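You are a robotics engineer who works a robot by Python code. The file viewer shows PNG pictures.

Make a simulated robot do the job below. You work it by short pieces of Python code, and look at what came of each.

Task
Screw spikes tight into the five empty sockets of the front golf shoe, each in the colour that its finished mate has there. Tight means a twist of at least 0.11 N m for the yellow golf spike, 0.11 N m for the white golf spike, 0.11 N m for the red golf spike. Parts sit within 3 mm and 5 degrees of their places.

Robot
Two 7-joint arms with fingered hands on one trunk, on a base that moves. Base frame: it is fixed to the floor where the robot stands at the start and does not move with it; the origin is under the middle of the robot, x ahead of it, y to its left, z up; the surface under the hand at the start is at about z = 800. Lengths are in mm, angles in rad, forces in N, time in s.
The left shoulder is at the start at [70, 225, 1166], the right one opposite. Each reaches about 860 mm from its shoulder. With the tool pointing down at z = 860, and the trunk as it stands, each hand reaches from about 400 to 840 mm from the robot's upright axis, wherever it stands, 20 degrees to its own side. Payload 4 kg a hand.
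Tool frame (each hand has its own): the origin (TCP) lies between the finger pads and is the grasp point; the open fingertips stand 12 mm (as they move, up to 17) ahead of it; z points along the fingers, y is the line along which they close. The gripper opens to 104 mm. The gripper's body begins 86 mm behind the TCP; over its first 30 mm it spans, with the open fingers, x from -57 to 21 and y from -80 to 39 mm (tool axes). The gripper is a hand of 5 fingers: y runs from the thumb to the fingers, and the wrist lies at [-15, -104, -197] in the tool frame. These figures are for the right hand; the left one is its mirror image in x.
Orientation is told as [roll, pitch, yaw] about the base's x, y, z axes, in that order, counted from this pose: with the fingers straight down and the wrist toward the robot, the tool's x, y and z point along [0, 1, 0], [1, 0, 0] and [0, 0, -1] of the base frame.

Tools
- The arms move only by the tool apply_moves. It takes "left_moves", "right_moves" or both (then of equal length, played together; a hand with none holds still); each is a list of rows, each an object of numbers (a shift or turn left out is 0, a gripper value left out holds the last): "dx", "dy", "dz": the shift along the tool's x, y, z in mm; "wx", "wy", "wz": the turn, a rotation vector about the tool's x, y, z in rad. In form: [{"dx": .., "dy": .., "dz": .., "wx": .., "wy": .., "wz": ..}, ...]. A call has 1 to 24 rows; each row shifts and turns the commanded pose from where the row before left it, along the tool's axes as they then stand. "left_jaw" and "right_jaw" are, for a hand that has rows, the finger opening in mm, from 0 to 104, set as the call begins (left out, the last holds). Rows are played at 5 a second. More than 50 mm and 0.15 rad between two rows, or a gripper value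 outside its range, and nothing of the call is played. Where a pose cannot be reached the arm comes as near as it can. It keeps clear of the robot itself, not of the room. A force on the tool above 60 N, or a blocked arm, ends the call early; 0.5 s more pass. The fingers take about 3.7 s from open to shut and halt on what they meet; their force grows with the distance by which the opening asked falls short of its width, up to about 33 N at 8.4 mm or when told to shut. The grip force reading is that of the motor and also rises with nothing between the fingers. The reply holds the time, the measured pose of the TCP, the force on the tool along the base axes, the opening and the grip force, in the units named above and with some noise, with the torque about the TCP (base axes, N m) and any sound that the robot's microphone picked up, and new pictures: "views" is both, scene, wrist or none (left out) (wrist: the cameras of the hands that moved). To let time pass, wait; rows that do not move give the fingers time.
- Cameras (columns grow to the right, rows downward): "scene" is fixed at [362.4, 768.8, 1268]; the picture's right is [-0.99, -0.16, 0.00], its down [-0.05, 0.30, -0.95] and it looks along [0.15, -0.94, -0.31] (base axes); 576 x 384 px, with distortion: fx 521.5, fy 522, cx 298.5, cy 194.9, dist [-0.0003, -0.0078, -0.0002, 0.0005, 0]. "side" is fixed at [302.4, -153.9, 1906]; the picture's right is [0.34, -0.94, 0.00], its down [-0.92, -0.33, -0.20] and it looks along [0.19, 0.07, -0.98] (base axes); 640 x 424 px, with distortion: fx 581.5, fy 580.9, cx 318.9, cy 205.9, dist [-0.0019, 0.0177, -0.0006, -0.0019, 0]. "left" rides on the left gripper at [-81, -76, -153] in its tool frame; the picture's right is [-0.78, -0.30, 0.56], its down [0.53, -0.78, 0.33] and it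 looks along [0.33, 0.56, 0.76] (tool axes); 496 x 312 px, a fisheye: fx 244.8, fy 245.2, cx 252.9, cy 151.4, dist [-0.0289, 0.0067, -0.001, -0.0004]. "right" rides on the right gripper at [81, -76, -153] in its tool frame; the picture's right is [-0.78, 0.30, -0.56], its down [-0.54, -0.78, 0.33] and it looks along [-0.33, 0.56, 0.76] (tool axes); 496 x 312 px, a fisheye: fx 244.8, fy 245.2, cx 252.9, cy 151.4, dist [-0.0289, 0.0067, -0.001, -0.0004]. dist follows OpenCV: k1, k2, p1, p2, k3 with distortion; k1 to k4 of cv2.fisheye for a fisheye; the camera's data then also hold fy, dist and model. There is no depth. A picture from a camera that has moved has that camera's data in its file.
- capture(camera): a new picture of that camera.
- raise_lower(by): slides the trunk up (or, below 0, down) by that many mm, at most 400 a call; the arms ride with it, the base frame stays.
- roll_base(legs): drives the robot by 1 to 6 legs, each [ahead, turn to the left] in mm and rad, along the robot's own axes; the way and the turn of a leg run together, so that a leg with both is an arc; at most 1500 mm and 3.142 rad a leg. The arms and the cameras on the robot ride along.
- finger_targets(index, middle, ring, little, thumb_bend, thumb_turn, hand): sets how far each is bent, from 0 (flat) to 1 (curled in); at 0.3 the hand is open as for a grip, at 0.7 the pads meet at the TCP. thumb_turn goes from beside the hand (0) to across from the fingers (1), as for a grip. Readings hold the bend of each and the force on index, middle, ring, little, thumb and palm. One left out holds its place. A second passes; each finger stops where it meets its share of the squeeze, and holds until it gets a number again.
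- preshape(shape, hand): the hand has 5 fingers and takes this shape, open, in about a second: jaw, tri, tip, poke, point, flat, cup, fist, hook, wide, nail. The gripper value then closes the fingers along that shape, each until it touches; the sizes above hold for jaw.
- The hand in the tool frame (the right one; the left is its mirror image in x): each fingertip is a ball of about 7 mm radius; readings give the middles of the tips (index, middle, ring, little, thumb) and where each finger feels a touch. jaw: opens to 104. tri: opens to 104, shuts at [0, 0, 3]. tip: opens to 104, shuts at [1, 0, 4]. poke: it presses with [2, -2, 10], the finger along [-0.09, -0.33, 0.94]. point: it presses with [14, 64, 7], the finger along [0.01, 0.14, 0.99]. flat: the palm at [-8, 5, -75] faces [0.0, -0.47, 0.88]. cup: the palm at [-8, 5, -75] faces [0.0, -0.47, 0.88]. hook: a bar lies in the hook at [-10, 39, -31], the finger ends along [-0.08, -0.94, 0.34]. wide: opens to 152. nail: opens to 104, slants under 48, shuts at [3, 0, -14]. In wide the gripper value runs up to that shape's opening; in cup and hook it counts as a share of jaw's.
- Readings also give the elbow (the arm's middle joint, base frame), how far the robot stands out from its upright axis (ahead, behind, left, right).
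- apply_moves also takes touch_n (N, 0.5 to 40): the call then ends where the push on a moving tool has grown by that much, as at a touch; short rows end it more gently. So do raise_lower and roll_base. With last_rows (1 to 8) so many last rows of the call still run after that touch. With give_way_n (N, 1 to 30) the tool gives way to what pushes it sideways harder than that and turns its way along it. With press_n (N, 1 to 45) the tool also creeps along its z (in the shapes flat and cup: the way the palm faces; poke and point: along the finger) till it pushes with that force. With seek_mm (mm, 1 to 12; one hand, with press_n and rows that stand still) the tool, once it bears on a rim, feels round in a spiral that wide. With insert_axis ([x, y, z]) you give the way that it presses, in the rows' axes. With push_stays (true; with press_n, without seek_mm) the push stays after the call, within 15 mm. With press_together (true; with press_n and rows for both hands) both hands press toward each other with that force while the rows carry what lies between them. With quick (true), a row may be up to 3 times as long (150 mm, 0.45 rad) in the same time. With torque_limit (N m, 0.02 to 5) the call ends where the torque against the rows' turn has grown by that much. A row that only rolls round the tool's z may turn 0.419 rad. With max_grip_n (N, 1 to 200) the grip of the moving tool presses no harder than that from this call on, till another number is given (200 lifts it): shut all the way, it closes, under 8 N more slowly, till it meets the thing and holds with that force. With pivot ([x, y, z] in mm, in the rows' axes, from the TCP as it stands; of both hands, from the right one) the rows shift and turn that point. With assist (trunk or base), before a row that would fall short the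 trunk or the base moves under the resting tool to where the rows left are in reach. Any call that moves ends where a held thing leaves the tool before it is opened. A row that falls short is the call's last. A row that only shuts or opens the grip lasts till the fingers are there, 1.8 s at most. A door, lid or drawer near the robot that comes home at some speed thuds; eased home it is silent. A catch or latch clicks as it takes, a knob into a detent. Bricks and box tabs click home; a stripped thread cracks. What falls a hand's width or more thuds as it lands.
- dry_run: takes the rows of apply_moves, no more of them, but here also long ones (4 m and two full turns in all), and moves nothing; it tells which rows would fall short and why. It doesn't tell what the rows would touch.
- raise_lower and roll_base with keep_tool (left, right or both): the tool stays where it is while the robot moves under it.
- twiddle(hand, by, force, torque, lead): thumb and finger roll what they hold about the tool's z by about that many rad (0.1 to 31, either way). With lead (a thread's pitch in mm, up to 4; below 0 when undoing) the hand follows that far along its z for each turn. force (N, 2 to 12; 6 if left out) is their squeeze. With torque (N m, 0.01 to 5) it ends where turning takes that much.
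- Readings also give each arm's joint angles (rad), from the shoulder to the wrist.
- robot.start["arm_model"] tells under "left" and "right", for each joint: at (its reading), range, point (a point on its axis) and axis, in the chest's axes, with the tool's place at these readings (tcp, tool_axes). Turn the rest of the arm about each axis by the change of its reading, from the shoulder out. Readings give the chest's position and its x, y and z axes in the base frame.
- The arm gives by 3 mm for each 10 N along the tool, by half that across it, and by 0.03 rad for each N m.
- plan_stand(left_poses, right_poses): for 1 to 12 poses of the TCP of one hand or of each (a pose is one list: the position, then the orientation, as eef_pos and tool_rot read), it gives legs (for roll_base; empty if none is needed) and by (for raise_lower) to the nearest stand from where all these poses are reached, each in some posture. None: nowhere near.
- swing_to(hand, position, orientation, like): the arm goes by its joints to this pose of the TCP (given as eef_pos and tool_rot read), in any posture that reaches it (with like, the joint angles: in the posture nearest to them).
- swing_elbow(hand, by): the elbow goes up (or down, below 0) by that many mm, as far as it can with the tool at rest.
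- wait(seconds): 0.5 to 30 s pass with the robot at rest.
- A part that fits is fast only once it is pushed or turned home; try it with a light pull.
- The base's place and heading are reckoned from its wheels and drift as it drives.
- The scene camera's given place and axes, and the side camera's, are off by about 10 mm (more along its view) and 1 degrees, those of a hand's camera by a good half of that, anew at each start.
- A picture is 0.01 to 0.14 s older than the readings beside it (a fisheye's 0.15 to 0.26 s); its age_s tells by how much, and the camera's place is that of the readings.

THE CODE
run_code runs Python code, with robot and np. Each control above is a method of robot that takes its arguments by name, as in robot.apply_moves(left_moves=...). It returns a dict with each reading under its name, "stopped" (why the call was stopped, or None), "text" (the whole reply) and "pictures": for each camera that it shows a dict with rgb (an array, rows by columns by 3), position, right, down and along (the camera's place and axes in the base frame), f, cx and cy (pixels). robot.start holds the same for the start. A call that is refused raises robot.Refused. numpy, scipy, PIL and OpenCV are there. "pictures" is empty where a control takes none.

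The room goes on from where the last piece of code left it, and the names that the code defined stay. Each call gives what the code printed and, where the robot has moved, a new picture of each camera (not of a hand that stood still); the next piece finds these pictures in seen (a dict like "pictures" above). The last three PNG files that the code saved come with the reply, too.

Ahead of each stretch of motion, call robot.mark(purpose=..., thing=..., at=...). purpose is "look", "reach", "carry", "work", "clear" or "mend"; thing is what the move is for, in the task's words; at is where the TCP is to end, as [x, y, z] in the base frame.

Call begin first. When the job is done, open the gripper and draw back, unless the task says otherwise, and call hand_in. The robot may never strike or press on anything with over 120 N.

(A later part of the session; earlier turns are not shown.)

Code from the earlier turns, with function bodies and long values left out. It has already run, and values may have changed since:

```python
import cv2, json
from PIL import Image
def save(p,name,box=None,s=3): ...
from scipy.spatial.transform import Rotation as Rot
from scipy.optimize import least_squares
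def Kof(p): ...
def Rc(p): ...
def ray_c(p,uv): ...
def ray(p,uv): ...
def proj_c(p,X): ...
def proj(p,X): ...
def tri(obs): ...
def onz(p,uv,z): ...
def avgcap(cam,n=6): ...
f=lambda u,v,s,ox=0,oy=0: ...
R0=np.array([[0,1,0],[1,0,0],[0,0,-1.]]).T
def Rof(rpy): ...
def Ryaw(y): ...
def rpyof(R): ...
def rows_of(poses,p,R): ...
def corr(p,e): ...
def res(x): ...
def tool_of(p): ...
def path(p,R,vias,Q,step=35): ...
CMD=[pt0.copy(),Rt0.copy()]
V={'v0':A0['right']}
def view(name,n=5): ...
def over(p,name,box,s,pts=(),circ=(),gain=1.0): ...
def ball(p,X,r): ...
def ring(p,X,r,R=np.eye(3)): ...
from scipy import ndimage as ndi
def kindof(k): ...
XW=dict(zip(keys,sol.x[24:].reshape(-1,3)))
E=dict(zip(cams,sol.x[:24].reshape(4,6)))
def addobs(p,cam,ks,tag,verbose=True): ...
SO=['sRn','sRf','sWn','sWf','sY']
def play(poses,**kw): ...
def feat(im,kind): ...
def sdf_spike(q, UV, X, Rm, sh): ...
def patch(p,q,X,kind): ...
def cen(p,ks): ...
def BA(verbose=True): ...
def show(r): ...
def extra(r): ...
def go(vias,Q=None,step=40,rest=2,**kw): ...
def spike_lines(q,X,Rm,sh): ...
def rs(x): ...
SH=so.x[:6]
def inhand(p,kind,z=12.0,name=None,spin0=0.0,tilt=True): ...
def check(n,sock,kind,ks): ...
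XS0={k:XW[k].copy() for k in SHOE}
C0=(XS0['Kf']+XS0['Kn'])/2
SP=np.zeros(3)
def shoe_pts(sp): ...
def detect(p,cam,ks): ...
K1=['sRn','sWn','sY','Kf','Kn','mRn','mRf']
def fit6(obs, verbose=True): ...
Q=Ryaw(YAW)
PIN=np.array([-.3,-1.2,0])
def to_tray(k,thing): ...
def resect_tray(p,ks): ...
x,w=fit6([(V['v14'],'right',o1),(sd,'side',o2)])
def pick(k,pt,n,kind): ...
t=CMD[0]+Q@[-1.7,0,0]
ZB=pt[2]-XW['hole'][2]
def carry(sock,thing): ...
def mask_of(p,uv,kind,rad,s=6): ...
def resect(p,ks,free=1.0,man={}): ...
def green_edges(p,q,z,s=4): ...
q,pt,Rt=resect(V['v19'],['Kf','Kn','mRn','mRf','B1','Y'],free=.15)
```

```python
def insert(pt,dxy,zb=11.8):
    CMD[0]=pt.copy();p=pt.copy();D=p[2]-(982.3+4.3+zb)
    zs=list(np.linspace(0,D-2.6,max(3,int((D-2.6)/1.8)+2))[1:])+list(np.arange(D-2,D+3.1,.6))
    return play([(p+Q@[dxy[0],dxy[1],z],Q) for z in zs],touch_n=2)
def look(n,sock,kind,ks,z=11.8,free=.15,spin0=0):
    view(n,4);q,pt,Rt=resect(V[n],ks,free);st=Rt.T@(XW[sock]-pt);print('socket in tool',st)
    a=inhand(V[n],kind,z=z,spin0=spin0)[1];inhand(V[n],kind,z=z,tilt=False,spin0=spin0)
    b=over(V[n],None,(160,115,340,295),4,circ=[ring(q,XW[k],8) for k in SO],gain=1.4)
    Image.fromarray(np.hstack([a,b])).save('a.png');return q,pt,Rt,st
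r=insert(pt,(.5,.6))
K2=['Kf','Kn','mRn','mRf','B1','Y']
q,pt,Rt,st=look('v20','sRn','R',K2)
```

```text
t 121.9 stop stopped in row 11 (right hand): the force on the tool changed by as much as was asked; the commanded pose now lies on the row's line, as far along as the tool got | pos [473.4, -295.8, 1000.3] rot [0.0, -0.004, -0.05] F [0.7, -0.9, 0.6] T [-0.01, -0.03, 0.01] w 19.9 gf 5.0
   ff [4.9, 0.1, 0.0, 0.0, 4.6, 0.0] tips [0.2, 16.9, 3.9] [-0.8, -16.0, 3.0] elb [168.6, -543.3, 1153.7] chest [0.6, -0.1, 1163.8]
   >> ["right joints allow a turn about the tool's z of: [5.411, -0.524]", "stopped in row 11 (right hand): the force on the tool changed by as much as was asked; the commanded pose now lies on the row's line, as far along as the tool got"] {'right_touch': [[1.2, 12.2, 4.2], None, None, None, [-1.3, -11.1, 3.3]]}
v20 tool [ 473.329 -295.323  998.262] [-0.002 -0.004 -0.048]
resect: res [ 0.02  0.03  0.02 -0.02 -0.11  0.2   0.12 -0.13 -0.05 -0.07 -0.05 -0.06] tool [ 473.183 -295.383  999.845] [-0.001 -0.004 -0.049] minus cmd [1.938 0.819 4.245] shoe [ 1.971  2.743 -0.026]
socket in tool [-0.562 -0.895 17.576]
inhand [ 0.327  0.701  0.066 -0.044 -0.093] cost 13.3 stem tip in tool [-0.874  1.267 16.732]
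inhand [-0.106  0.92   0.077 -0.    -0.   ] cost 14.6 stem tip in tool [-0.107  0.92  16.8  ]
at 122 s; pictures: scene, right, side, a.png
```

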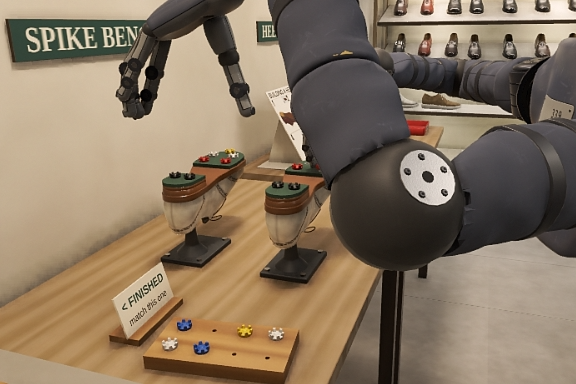

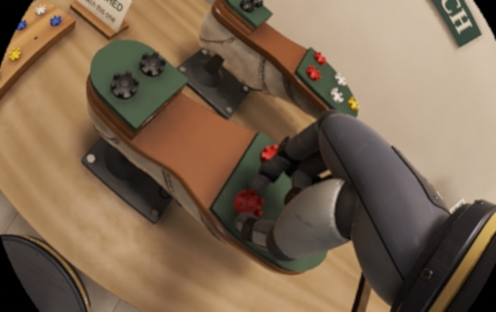

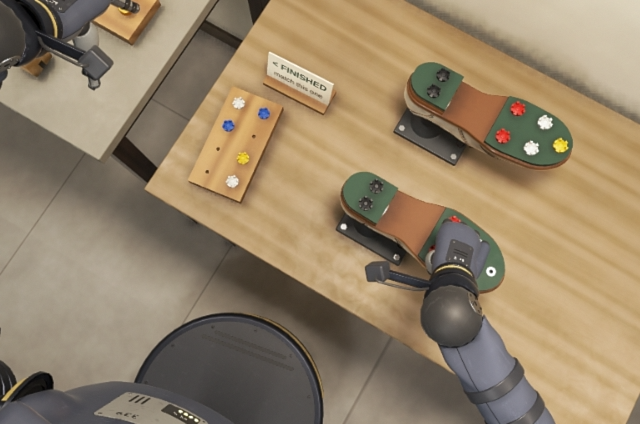

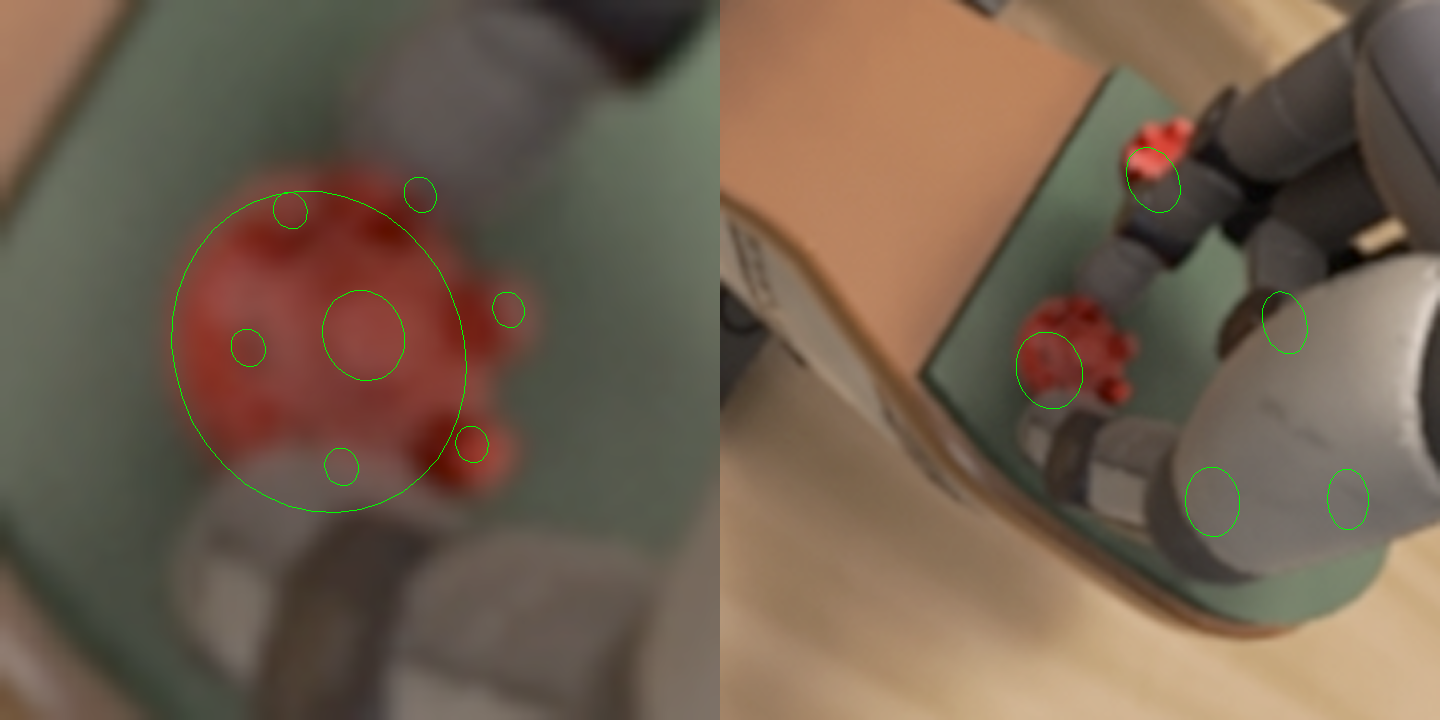

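```python
def nudge(pt,d):
    CMD[0]=pt.copy();p=pt.copy()
    return play([(p+Q@[d[0]*a,d[1]*a,z],Q) for a,z in((.3,-.5),(.7,-.5),(1,-.5),(1,-.2),(1,.2),(1,.7),(1,1.2),(1,1.7),(1,2.2),(1,2.7),(1,3.2),(1,3.7),(1,4.2),(1,4.7))],touch_n=2)
r=nudge(pt,(-.7,-1.8))
q,pt,Rt,st=look('v21','sRn','R',K2)
```

```text
t 124.3 stop stopped in row 9 (right hand): the force on the tool changed by as much as was asked; the commanded pose now lies on the row's line, as far along as the tool got | pos [471.4, -296.9, 999.3] rot [0.0, -0.004, -0.05] F [-0.4, -0.7, 1.2] T [-0.02, 0.01, 0.02] w 19.9 gf 5.4
   ff [4.8, 0.0, 0.0, 0.1, 4.8, 0.0] tips [0.2, 16.9, 3.9] [-0.8, -16.0, 3.0] elb [166.1, -540.1, 1153.1] chest [0.5, 0.0, 1163.8]
   >> ["right joints allow a turn about the tool's z of: [5.411, -0.524]", "stopped in row 9 (right hand): the force on the tool changed by as much as was asked; the commanded pose now lies on the row's line, as far along as the tool got"] {'right_touch': [[0.3, 11.9, 3.8], None, None, None, [-1.3, -10.7, 3.2]]}
v21 tool [ 471.79  -295.771  998.752] [-0.    -0.004 -0.049]
resect: res [ 0.03  0.07 -0.01 -0.13 -0.15  0.11  0.25 -0.1  -0.01  0.1  -0.08  0.02] tool [ 470.988 -295.864  999.533] [-0.    -0.004 -0.049] minus cmd [-0.362  0.128  4.388] shoe [ 1.935  2.733 -0.026]
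socket in tool [ 0.003  1.242 17.272]
inhand [ 0.092  0.723  0.08  -0.065 -0.106] cost 14.5 stem tip in tool [-1.287  1.571 16.699]
inhand [-0.411  1.045  0.092 -0.    -0.   ] cost 16.4 stem tip in tool [-0.411  1.045 16.8  ]
at 124 s; pictures: scene, side, a.png
```

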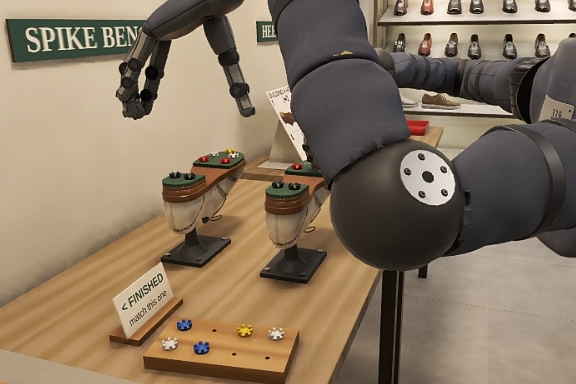

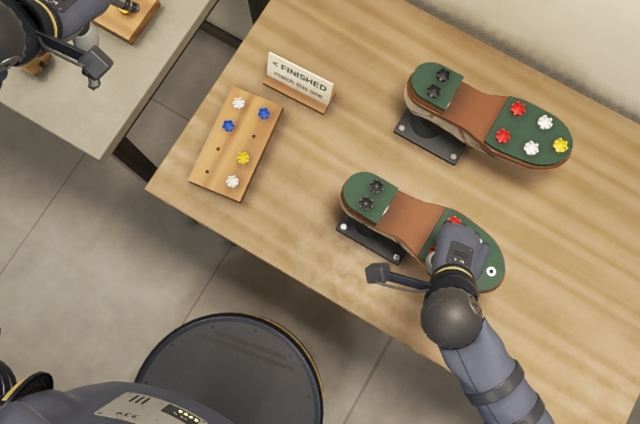

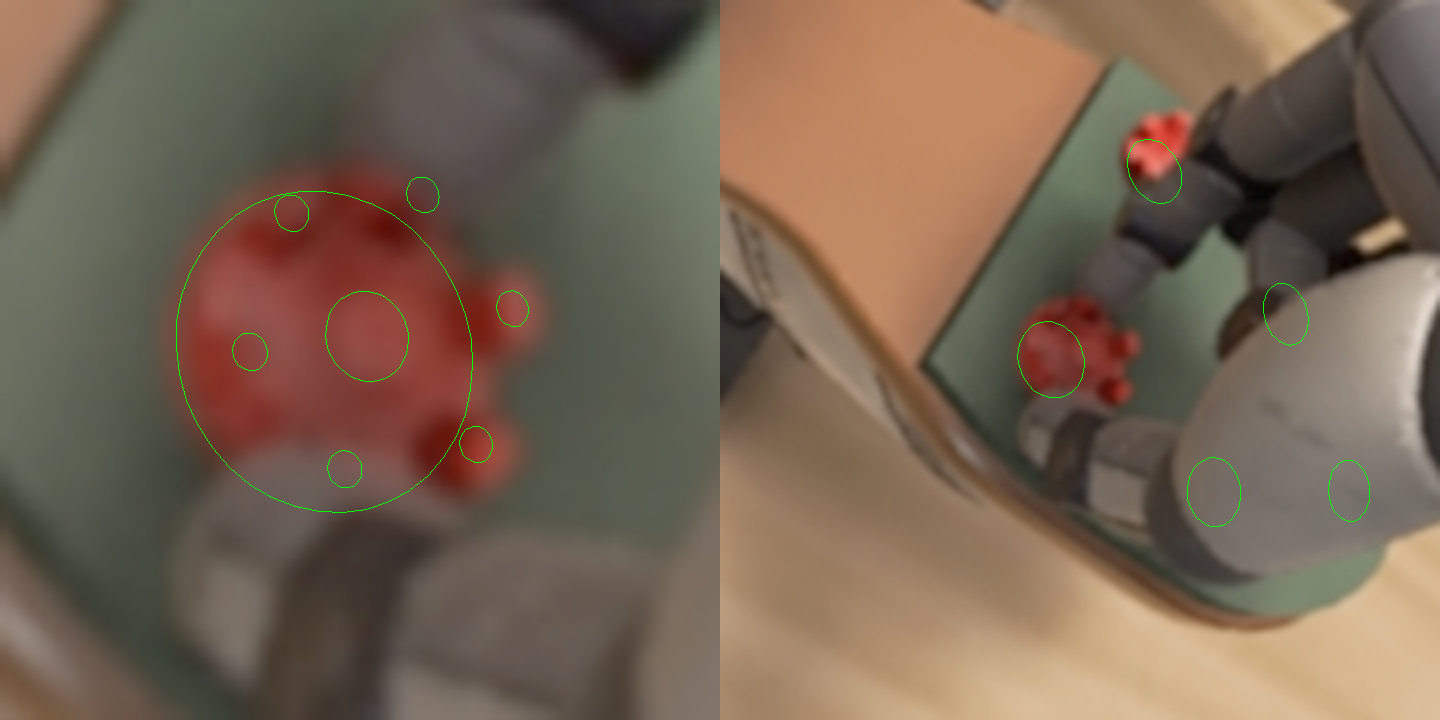

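```python
robot.mark(purpose='work',thing='red golf spike',at=[471.5,-296.,995.])
CMD[0]=pt.copy()
r=robot.apply_moves(right_moves=[{}]*6,press_n=3);show(r)
q,pt,Rt,st=look('v22','sRn','R',K2)
sd=avgcap('side',3);print(detect(sd,'side',['Kf','Kn','sY']))
```

```text
t 125.9 stop None | pos [471.7, -296.5, 998.9] rot [0.0, -0.004, -0.05] F [0.4, -0.2, 2.9] T [0.02, -0.03, 0.02] w 19.9 gf 5.0
   ff [5.4, 0.1, 0.0, 0.0, 4.6, 0.0] tips [0.2, 16.9, 3.9] [-0.8, -16.0, 3.0] elb [166.1, -540.1, 1153.1] chest [0.4, 0.1, 1163.8]
   >> ["right joints allow a turn about the tool's z of: [5.411, -0.524]"] {'left_mean force': [0.04, -0.08, 0.22], 'right_mean force': [-0.1, -0.17, 2.38], 'right_touch': [[0.7, 11.9, 3.6], None, None, None, [-1.1, -9.9, 3.0]]}
v22 tool [ 472.757 -297.405  997.713] [-0.001 -0.005 -0.05 ]
resect: res [-0.02 -0.01  0.   -0.33 -0.12  0.27  0.21 -0.02 -0.02  0.13 -0.09  0.15] tool [ 471.065 -295.374  999.523] [-0.002 -0.004 -0.05 ] minus cmd [ 0.076  0.49  -0.01 ] shoe [ 1.82   2.64  -0.026]
socket in tool [-0.57   1.083 17.262]
inhand [-0.253  0.835  0.087 -0.07  -0.116] cost 15.0 stem tip in tool [-1.763  1.74  16.68 ]
inhand [-0.796  1.231  0.09  -0.    -0.   ] cost 17.2 stem tip in tool [-0.796  1.231 16.8  ]
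{'Kf': array([375.973, 186.766]), 'Kn': array([365.631, 203.703]), 'sY': array([491.194, 270.996])}
at 126 s; pictures: scene, side, a.png
```

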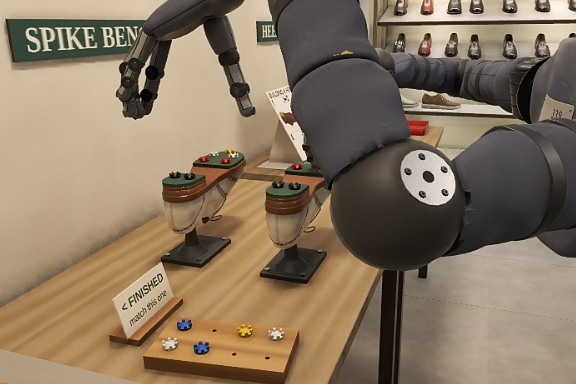

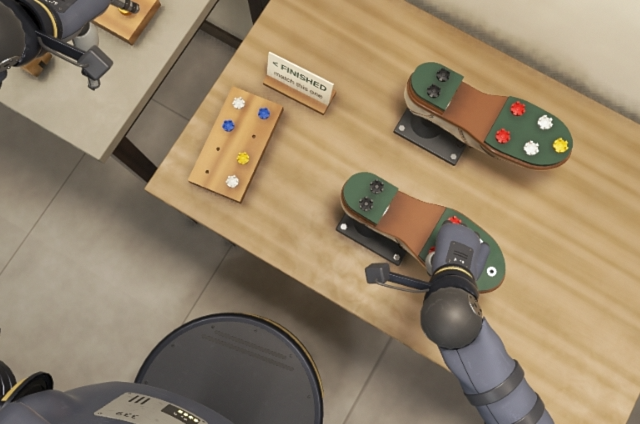

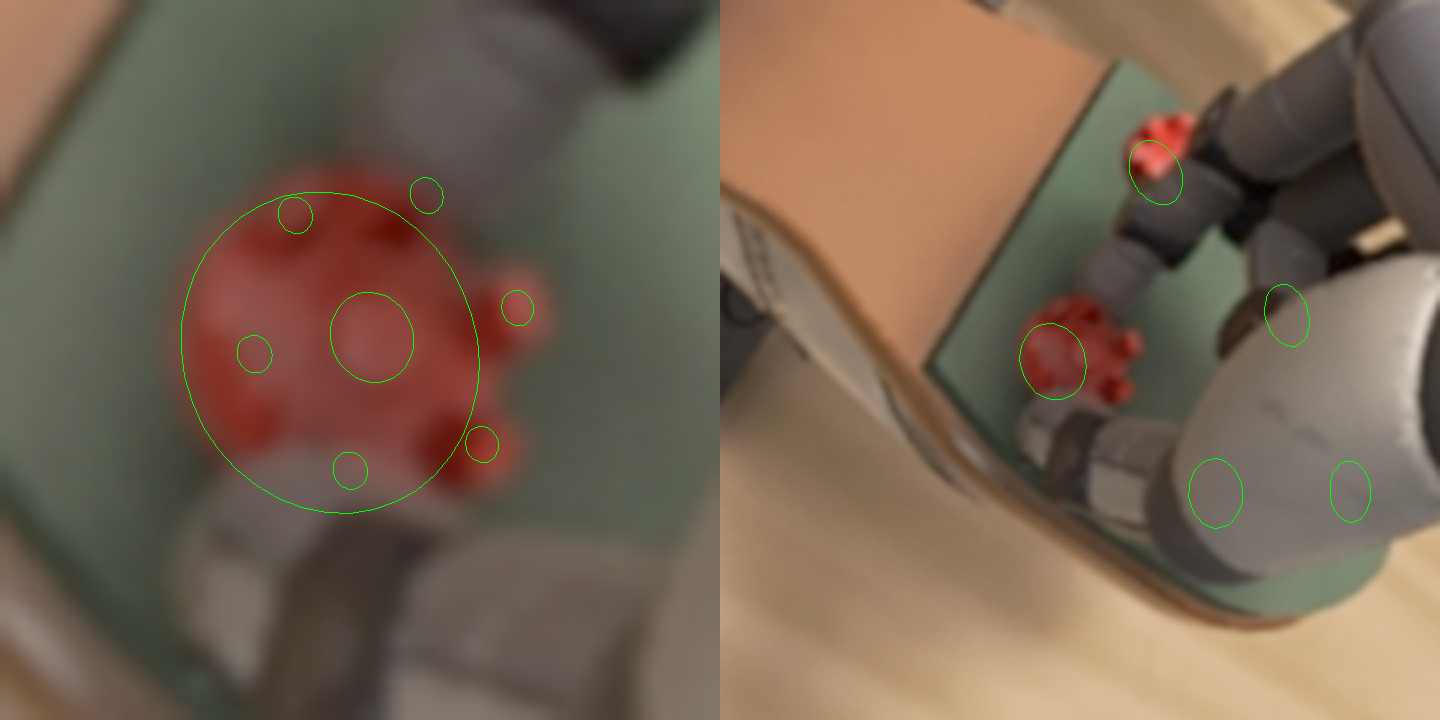

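```python
ZS=982.28
def rect(p,q,sp,box=(440,560,-330,-255),s=6):
    xs=np.arange(box[0],box[1],1/s);ys=np.arange(box[3],box[2],-1/s);X,Y=np.meshgrid(xs,ys)
    Pw=np.c_[X.ravel(),Y.ravel(),np.full(X.size,ZS)];Pw=C0+(Pw-C0)@Rot.from_euler('z',sp[2]).as_matrix().T+[sp[0],sp[1],0]
    uv=proj(q,Pw).astype(np.float32).reshape(*X.shape,2)
    im=cv2.remap(p['rgb'],uv[...,0],uv[...,1],cv2.INTER_CUBIC);im=(255*(im/255.)**(1/1.4)).astype(np.uint8)
    for x_ in range(box[0],box[1],10):
        for y_ in range(box[2],box[3],10): cv2.circle(im,((x_-box[0])*s,(box[3]-y_)*s),1,(0,255,255),-1)
    for k in SO: cv2.circle(im,(int((XS0[k][0]-box[0])*s),int((box[3]-XS0[k][1])*s)),8*s,(0,255,0),1)
    return im
SPk=SP.copy();QQ={}
for n,sp,ks in(('v7',[0,0,0],K1),('v14',[2,2.7,-.026],K1),('v19',[2,2.7,-.026],K2),('v22',SPk,K2)):
    SP[:]=sp;XW.update(shoe_pts(SP));q,_,_=resect(V[n],ks,free=.15 if ks is K2 else .6);QQ[n]=(q,SP.copy())
SP[:]=SPk;XW.update(shoe_pts(SP))
ims=[rect(V[n],*QQ[n]) for n in QQ]
Image.fromarray(np.vstack([np.hstack(ims[:2]),np.hstack(ims[2:])])).save('a.png')
```

```text
resect: res [ 0.14  0.08 -0.04 -0.   -0.09 -0.06  0.01  0.06 -0.06 -0.1   0.06  0.11 -0.07 -0.1 ] tool [ 529.964 -310.666 1003.406] [-0.    -0.002 -0.048] minus cmd [ 58.975 -14.802   3.873] shoe [ 0.117 -0.101 -0.   ]
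resect: res [ 0.12  0.12 -0.16 -0.12 -0.06 -0.02  0.07  0.04 -0.08 -0.01 -0.05  0.02  0.17 -0.14] tool [ 529.248 -309.235  994.983] [ 0.003 -0.002 -0.138] minus cmd [ 58.26  -13.371  -4.55 ] shoe [ 2.304  2.604 -0.026]
resect: res [-0.09  0.09  0.08 -0.1  -0.02  0.12  0.07 -0.19 -0.03 -0.02 -0.04  0.03] tool [ 470.633 -296.696 1005.8  ] [-0.    -0.004 -0.048] minus cmd [-0.355 -0.832  6.267] shoe [ 1.986  2.693 -0.026]
resect: res [-0.01  0.02 -0.   -0.3  -0.12  0.24  0.21 -0.04 -0.02  0.11 -0.09  0.12] tool [ 471.043 -295.43   999.448] [-0.001 -0.004 -0.05 ] minus cmd [ 0.054  0.435 -0.086] shoe [ 1.724  2.561 -0.026]
at 126 s; pictures: a.png
```

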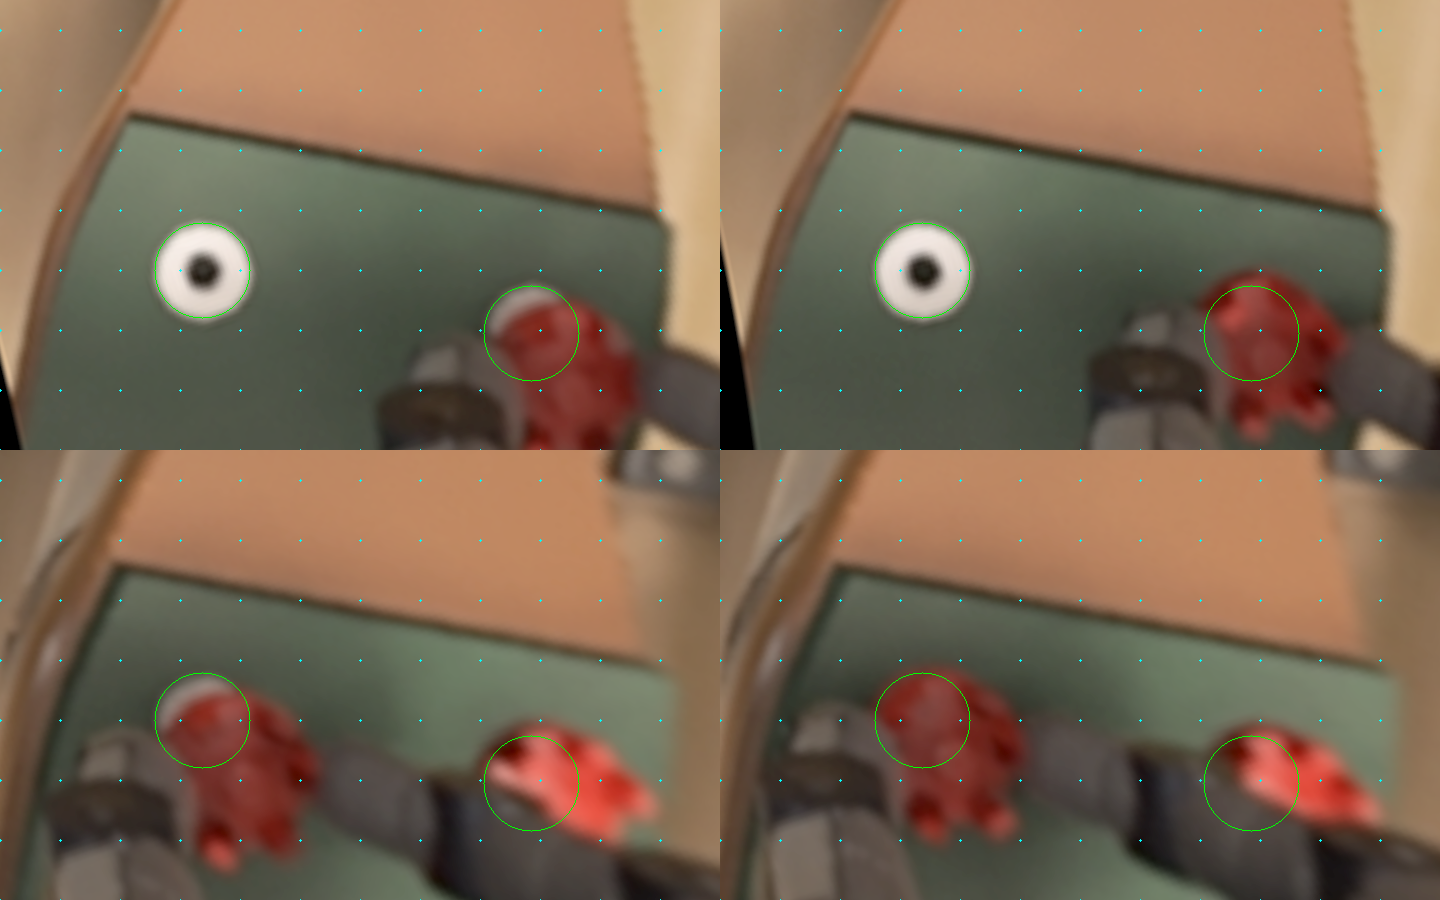

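```python
def wiggle(pt,rad=1.4,n=14,press=1.5):
    CMD[0]=pt.copy();p=pt.copy();ps=[]
    for i in range(1,n+1):
        a=i*2*np.pi/8;rr_=rad*min(1,.35+i/8);ps.append((p+Q@[rr_*np.cos(a),rr_*np.sin(a),0],Q))
    return play(ps+[(p,Q)]*3,press_n=press)
r=wiggle(pt)
q,pt,Rt,st=look('v23','sRn','R',K2)
sd=avgcap('side',3);print(detect(sd,'side',['Kf','Kn','sY']))
Image.fromarray(np.hstack([ims[3],rect(V['v23'],q,SP)])).save('b.png')
```

```text
t 129.6 stop None | pos [472.4, -296.5, 995.8] rot [0.0, -0.004, -0.05] F [0.2, -0.1, 2.8] T [-0.02, 0.01, -0.02] w 19.6 gf 4.9
   ff [4.7, 0.0, 0.1, 0.0, 4.3, 0.0] tips [0.2, 16.9, 3.9] [0.3, -15.3, 2.7] elb [167.6, -541.1, 1149.8] chest [0.5, 0.1, 1163.8]
   >> ["right joints allow a turn about the tool's z of: [5.411, -0.524]"] {'left_mean force': [0.21, -0.31, -0.36], 'right_mean force': [1.32, 0.87, 1.72], 'right_touch': [[0.7, 12.3, 4.2], None, None, None, [-0.2, -10.3, 3.4]]}
v23 tool [ 472.123 -296.788  995.635] [-0.001 -0.005 -0.049]
resect: res [-0.03 -0.07  0.08 -0.03 -0.2   0.22  0.21 -0.1  -0.11  0.06 -0.07 -0.  ] tool [ 471.107 -295.918  996.39 ] [-0.001 -0.005 -0.049] minus cmd [ 0.043 -0.544 -3.133] shoe [ 1.761  2.637 -0.026]
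socket in tool [-0.05   0.955 14.128]
inhand [-0.607  1.366  0.073 -0.07  -0.082] cost 11.3 stem tip in tool [-1.673  2.279 16.724]
inhand [-0.996  1.676  0.078 -0.    -0.   ] cost 12.4 stem tip in tool [-0.996  1.677 16.8  ]
{'Kf': array([375.927, 186.552]), 'Kn': array([365.264, 203.591]), 'sY': array([490.136, 272.039])}
at 130 s; pictures: scene, side, a.png, b.png
```

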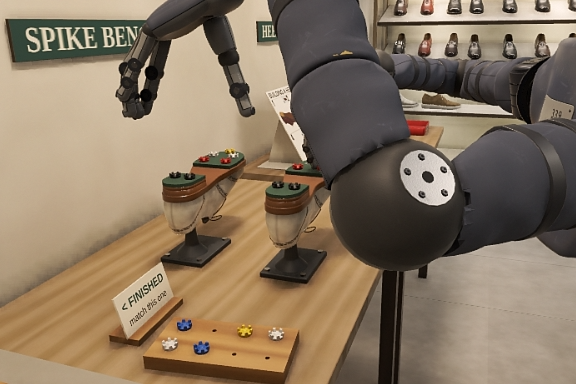

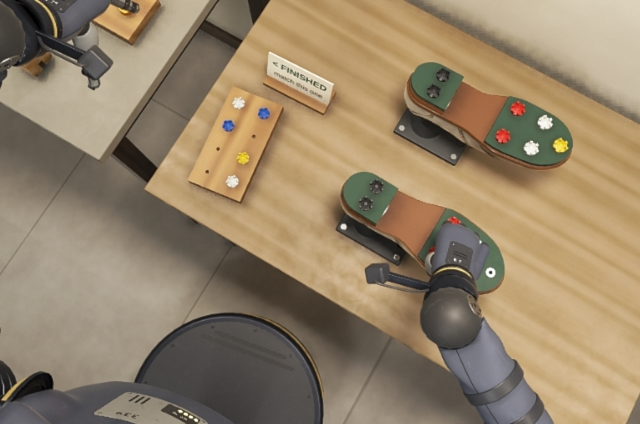

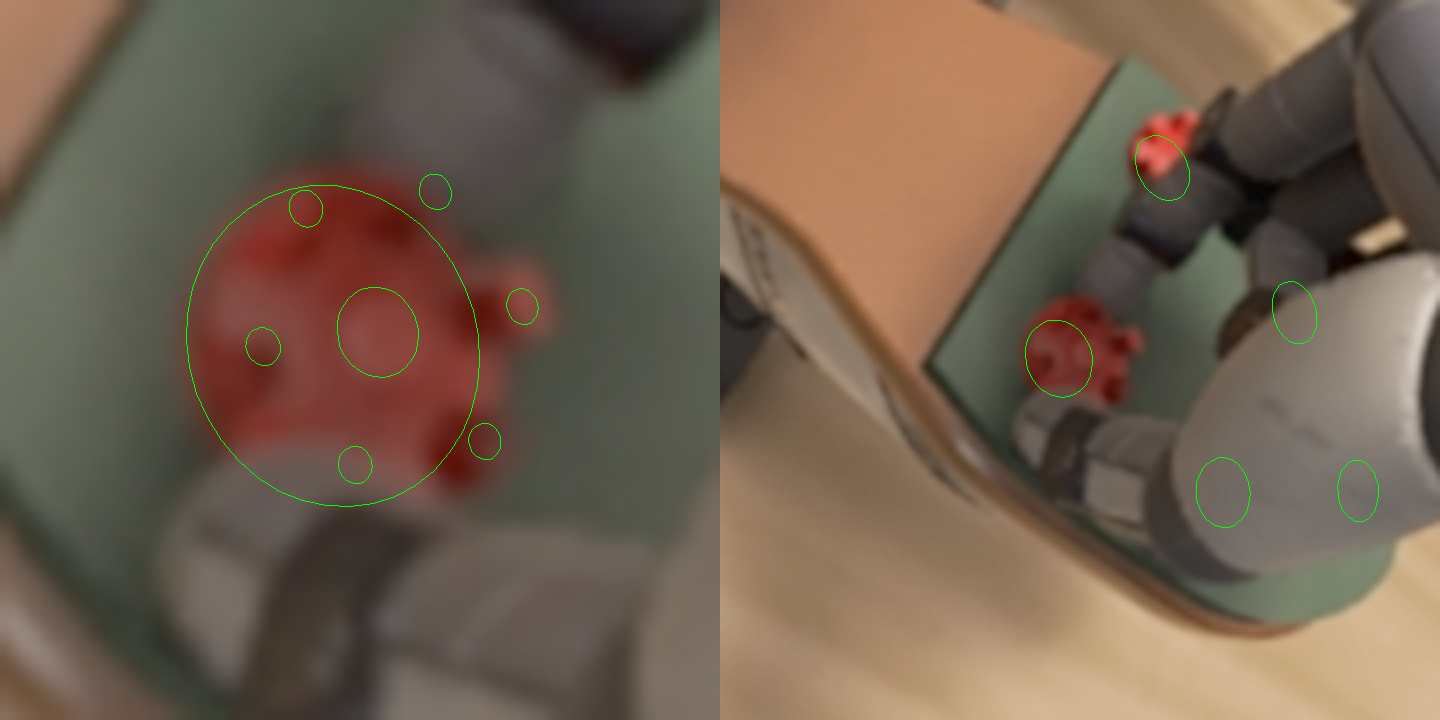

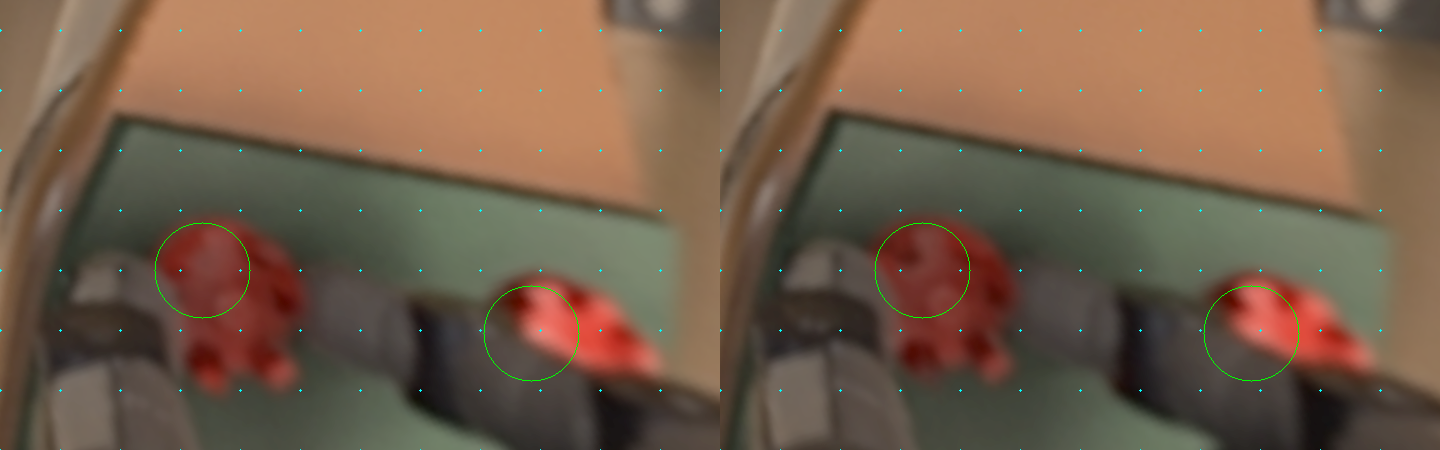

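```python
def side_fit(ks):
    sd=avgcap('side',3);o=detect(sd,'side',ks);qs=corr(sd,E['side'])
    fr=lambda d:np.r_[((proj(qs,[shoe_pts(SP+d)[k] for k in o])-np.array(list(o.values())))/np.array([[.3 if k[0]=='K' else .08] for k in o])).ravel(),d/[5,5,.1]]
    s=least_squares(fr,np.zeros(3),x_scale='jac');SP[:]+=s.x;XW.update(shoe_pts(SP));print('side fit',SP,s.fun[:-3].round(1))
def ease(pt,d):
    CMD[0]=pt.copy();p=pt.copy();d=np.array(d,float)
    return play([(p+Q@(d*a),Q) for a in(0,0,0,.5,1,1,1)],right_jaw=27,max_grip_n=8)
r=ease(pt,(.6,1.6,-.3))
side_fit(['Kf','Kn','sY'])
q,pt,Rt,st=look('v24','sRn','R',K2)
```

```text
t 131.7 stop None | pos [472.8, -296.3, 996.5] rot [0.0, -0.004, -0.05] F [0.0, -0.1, 0.2] T [-0.03, 0.01, 0.01] w 27.6 gf 0.1
   ff [0.0, 0.0, 0.0, 0.1, 0.1, 0.0] tips [0.9, 20.4, 4.1] [-0.3, -20.8, 2.7] elb [168.1, -536.0, 1150.0] chest [0.7, -0.1, 1163.8]
   >> ["right joints allow a turn about the tool's z of: [5.411, -0.524]"] {'left_mean force': [-0.33, -0.25, -0.06], 'right_mean force': [0.13, -0.15, 0.62]}
side fit [ 1.459  2.577 -0.032] [-0.  -0.3 -0.5  0.   0.1  0.1]
v24 tool [ 472.486 -294.923  993.875] [ 0.    -0.004 -0.049]
resect: res [ 0.02  0.08 -0.01 -0.01 -0.07  0.08  0.18 -0.25  0.04  0.05 -0.07 -0.07] tool [ 472.253 -296.007  995.917] [-0.    -0.004 -0.049] minus cmd [-0.482 -0.608 -0.773] shoe [ 1.482  2.601 -0.032]
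socket in tool [ 0.194 -1.181 13.645]
inhand [-0.638  0.067  0.065 -0.102 -0.1  ] cost 6.8 stem tip in tool [-1.931  1.391 16.668]
inhand [-1.123  0.533  0.068 -0.    -0.   ] cost 8.7 stem tip in tool [-1.124  0.533 16.8  ]
at 132 s; pictures: scene, right, side, a.png
```

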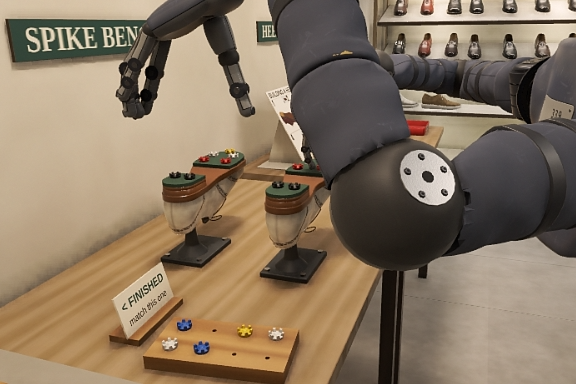

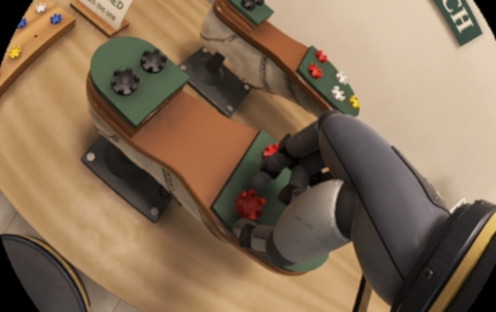

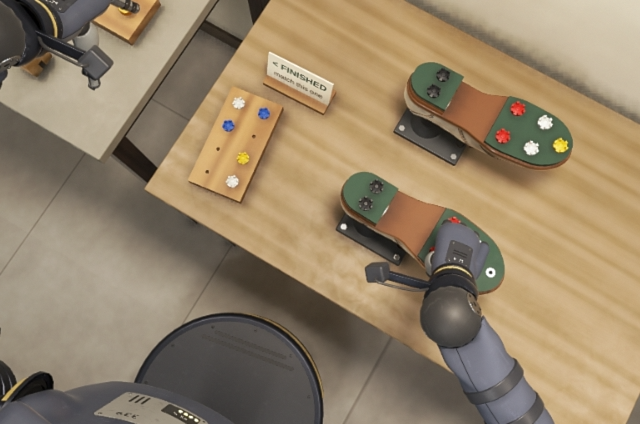

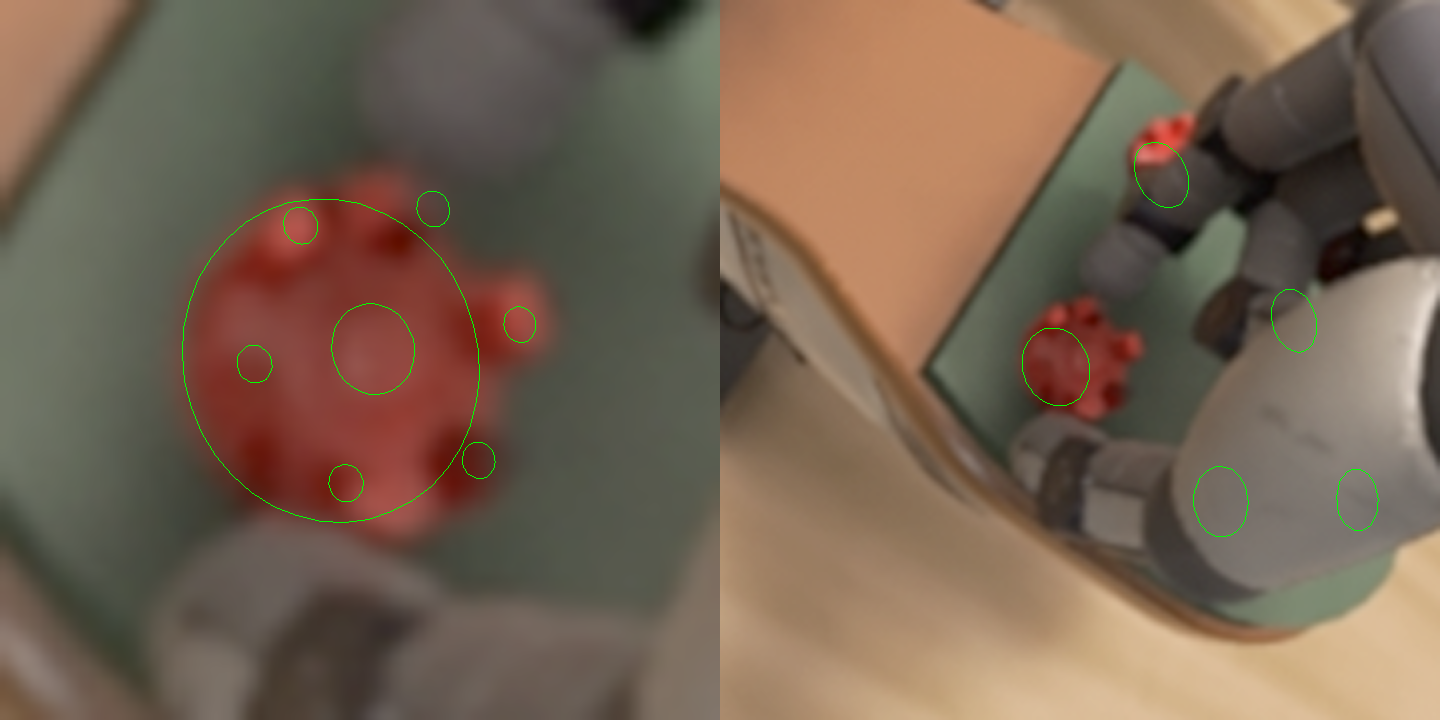

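```python
def height(n,st,kind,spin0=0):
    best=None
    p=V[n];q=corr(p,E['right']);pt,Rt=tool_of(p);UV,al=patch(p,q,pt+Rt@(st-[0,0,7]),kind)
    for s0 in(0,.35,.7):
        def fr(x): return 1/(1+np.exp(sdf_spike(q,UV,pt+Rt@[x[0],x[1],st[2]-3],Rt@R0.T@Rot.from_euler('z',x[2]).as_matrix(),SH)/.5))-al
        s=least_squares(fr,[st[0],st[1],s0],x_scale=[1,1,.1])
        if best is None or s.cost<best.cost:best=s
    x=best.x;hx=3-(x[0]-st[0])/.495;hy=3+(x[1]-st[1])/.465
    print('height by x,y',round(hx,2),round(hy,2),'spin',round(x[2]%(np.pi/3),3));return hx,hy,x[2]
height('v10',np.array([.128,-.135,12.085]),'R');height('v11',np.array([.179,-1.587,12.058]),'R');height('v13',np.array([1.08,-1.722,12.619]),'R')
height('v24',st,'R')
r=robot.twiddle(hand='right',by=6.3,force=5);show(r)
side_fit(['Kf','Kn','sY'])
q,pt,Rt,st=look('v25','sRn','R',K2);height('v25',st,'R')
```

```text
height by x,y 4.37 5.46 spin 0.947
height by x,y 2.68 3.46 spin 0.445
height by x,y 1.51 2.08 spin 0.388
height by x,y 4.57 4.48 spin 0.162
t 154.2 stop None | pos [473.0, -296.5, 996.1] rot [0.0, -0.002, -0.05] F [-1.1, 0.7, 0.3] T [-0.01, 0.02, 0.0] w 23.2 gf 0.0
   ff [0.1, 0.0, 0.0, 0.0, 0.0, 0.1] tips [8.6, 18.7, 4.1] [-7.5, -20.3, 2.8] elb [168.1, -536.0, 1150.0] chest [0.7, -0.1, 1163.8]
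   >> ['fingers rolled: 6.283', 'strokes: 10'] {'left_mean force': [0.12, 0.11, 0.0], 'right_mean force': [0.15, 0.04, 0.18]}
side fit [ 1.519  2.618 -0.033] [-0.  -0.3 -0.4  0.1  0.1  0.1]
v25 tool [ 472.655 -295.118  993.457] [ 0.    -0.003 -0.049]
resect: res [-0.    0.07 -0.02 -0.01 -0.11  0.08  0.27 -0.23  0.03 -0.02 -0.01 -0.03] tool [ 472.551 -295.272  995.584] [-0.    -0.004 -0.049] minus cmd [-0.184  0.127 -1.106] shoe [ 1.55   2.624 -0.033]
socket in tool [-0.48  -1.503 13.311]
inhand [-0.618 -0.676 -0.514 -0.044 -0.129] cost 9.4 stem tip in tool [-2.289 -0.11  16.68 ]
inhand [-1.32  -0.431 -0.49  -0.    -0.   ] cost 11.3 stem tip in tool [-1.32  -0.431 16.8  ]
height by x,y 3.44 3.2 spin 0.609
at 154 s; pictures: scene, right, side, a.png
```

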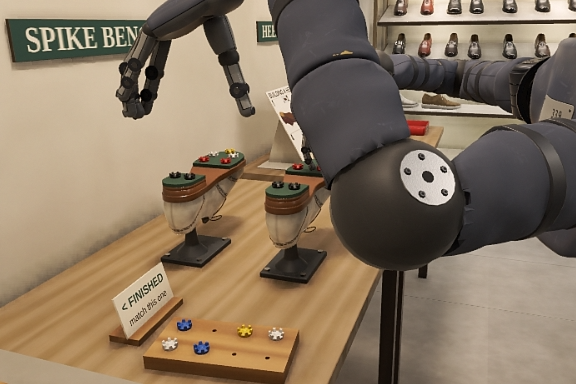

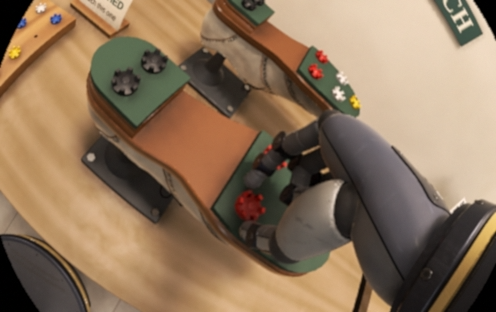

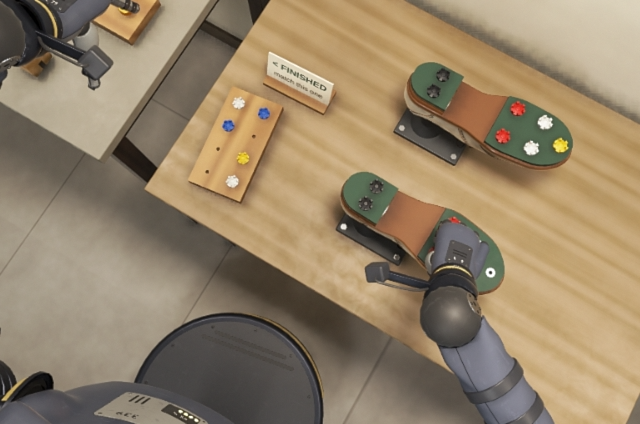

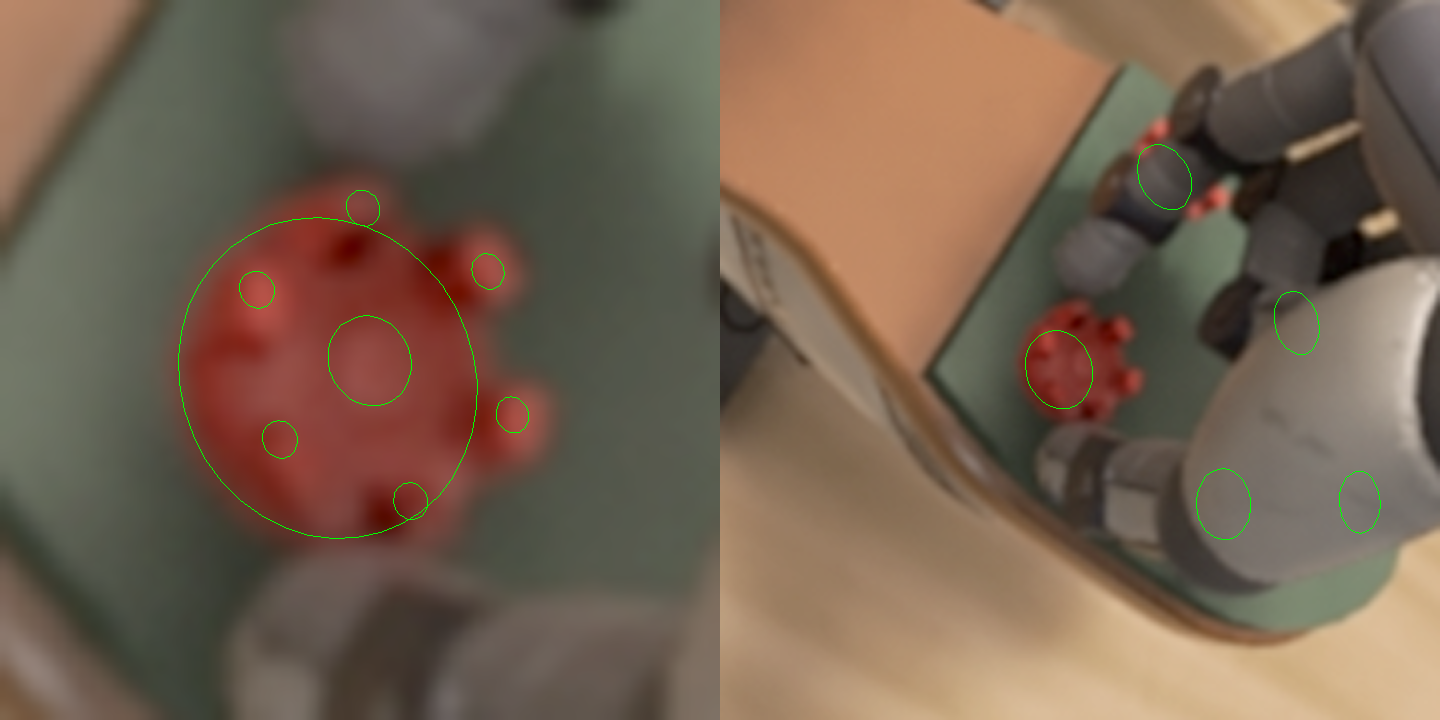

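```python
def down_to_tray(k,n,ks,kind):
    view(n+'h',2);pt,Rt=resect_tray(V[n+'h'],ks+[k])
    CMD[0]=(CMD[0]+pt)/2;p=CMD[0].copy();t=(XW[k]-Q@PIN)[:2]
    r=play([(np.r_[t,z],Q) for z in(p[2]-4,p[2]-8,838.5,836.5,835.2,834.4,833.7,833,832.3,831.6,830.9,830.2,829.5,828.8)],touch_n=2)
    view(n,3);pt,Rt=resect_tray(V[n],ks+[k]);st=Rt.T@(XW[k]-pt);print('spike in tool',st)
    over(V[n],'a.png',(130,90,340,312),4,gain=1.4)
    return pt,st
CMD[0]=np.array([472.6,-295.4,995.6])
r=to_tray('W2','white golf spike')
pt,st=down_to_tray('W2','v26',['W1','B2','hole'],'W')
```

```text
t 159.1 stop None | pos [505.0, 90.0, 851.3] rot [0.0, -0.004, -0.05] F [0.3, 0.8, 0.4] T [-0.01, 0.04, -0.02] w 29.2 gf 0.1
   ff [0.1, 0.0, 0.1, 0.0, 0.0, 0.1] tips [0.0, 23.5, 3.9] [0.0, -24.0, 3.0] elb [388.5, -227.9, 1071.9] chest [0.8, 0.1, 1164.2]
   >> ["right joints allow a turn about the tool's z of: [1.396, -1.222]"] {'left_mean force': [0.1, 0.09, -0.06], 'right_mean force': [0.2, 0.21, -0.1]}
v26h tool [504.97   89.825 848.839] [-0.    -0.005 -0.049]
tray resect [ 0.25 -0.03  0.24  0.01 -0.58  1.17  0.17 -1.25] tool [506.252  89.612 847.564] [-0.002 -0.008 -0.045] minus cmd [ 3.868  0.055 -2.436]
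t 161.8 stop stopped in row 11 (right hand): the force on the tool changed by as much as was asked; the commanded pose now lies on the row's line, as far along as the tool got | pos [500.9, 88.9, 834.3] rot [0.0, -0.004, -0.05] F [0.0, 0.8, -0.1] T [-0.01, 0.0, 0.03] w 29.3 gf 0.1
   ff [0.6, 0.1, 0.0, 0.0, 0.1, 0.1] tips [0.0, 23.5, 3.9] [0.0, -24.0, 3.0] elb [385.0, -228.2, 1062.9] chest [0.6, 0.1, 1164.2]
   >> ["right joints allow a turn about the tool's z of: [1.396, -1.222]", "stopped in row 11 (right hand): the force on the tool changed by as much as was asked; the commanded pose now lies on the row's line, as far along as the tool got"] {'right_touch': [[2.8, 24.9, 12.8], None, None, None, None]}
v26 tool [500.066  90.201 833.503] [-0.001 -0.004 -0.048]
tray resect [-0.03  0.15  0.07 -0.05 -0.12 -0.13  0.09  0.08] tool [500.13   90.529 834.387] [-0.001 -0.003 -0.049] minus cmd [-2.255  0.971  5.587]
spike in tool [-1.15   1.073  7.718]
at 162 s; pictures: scene, right, side, a.png
```

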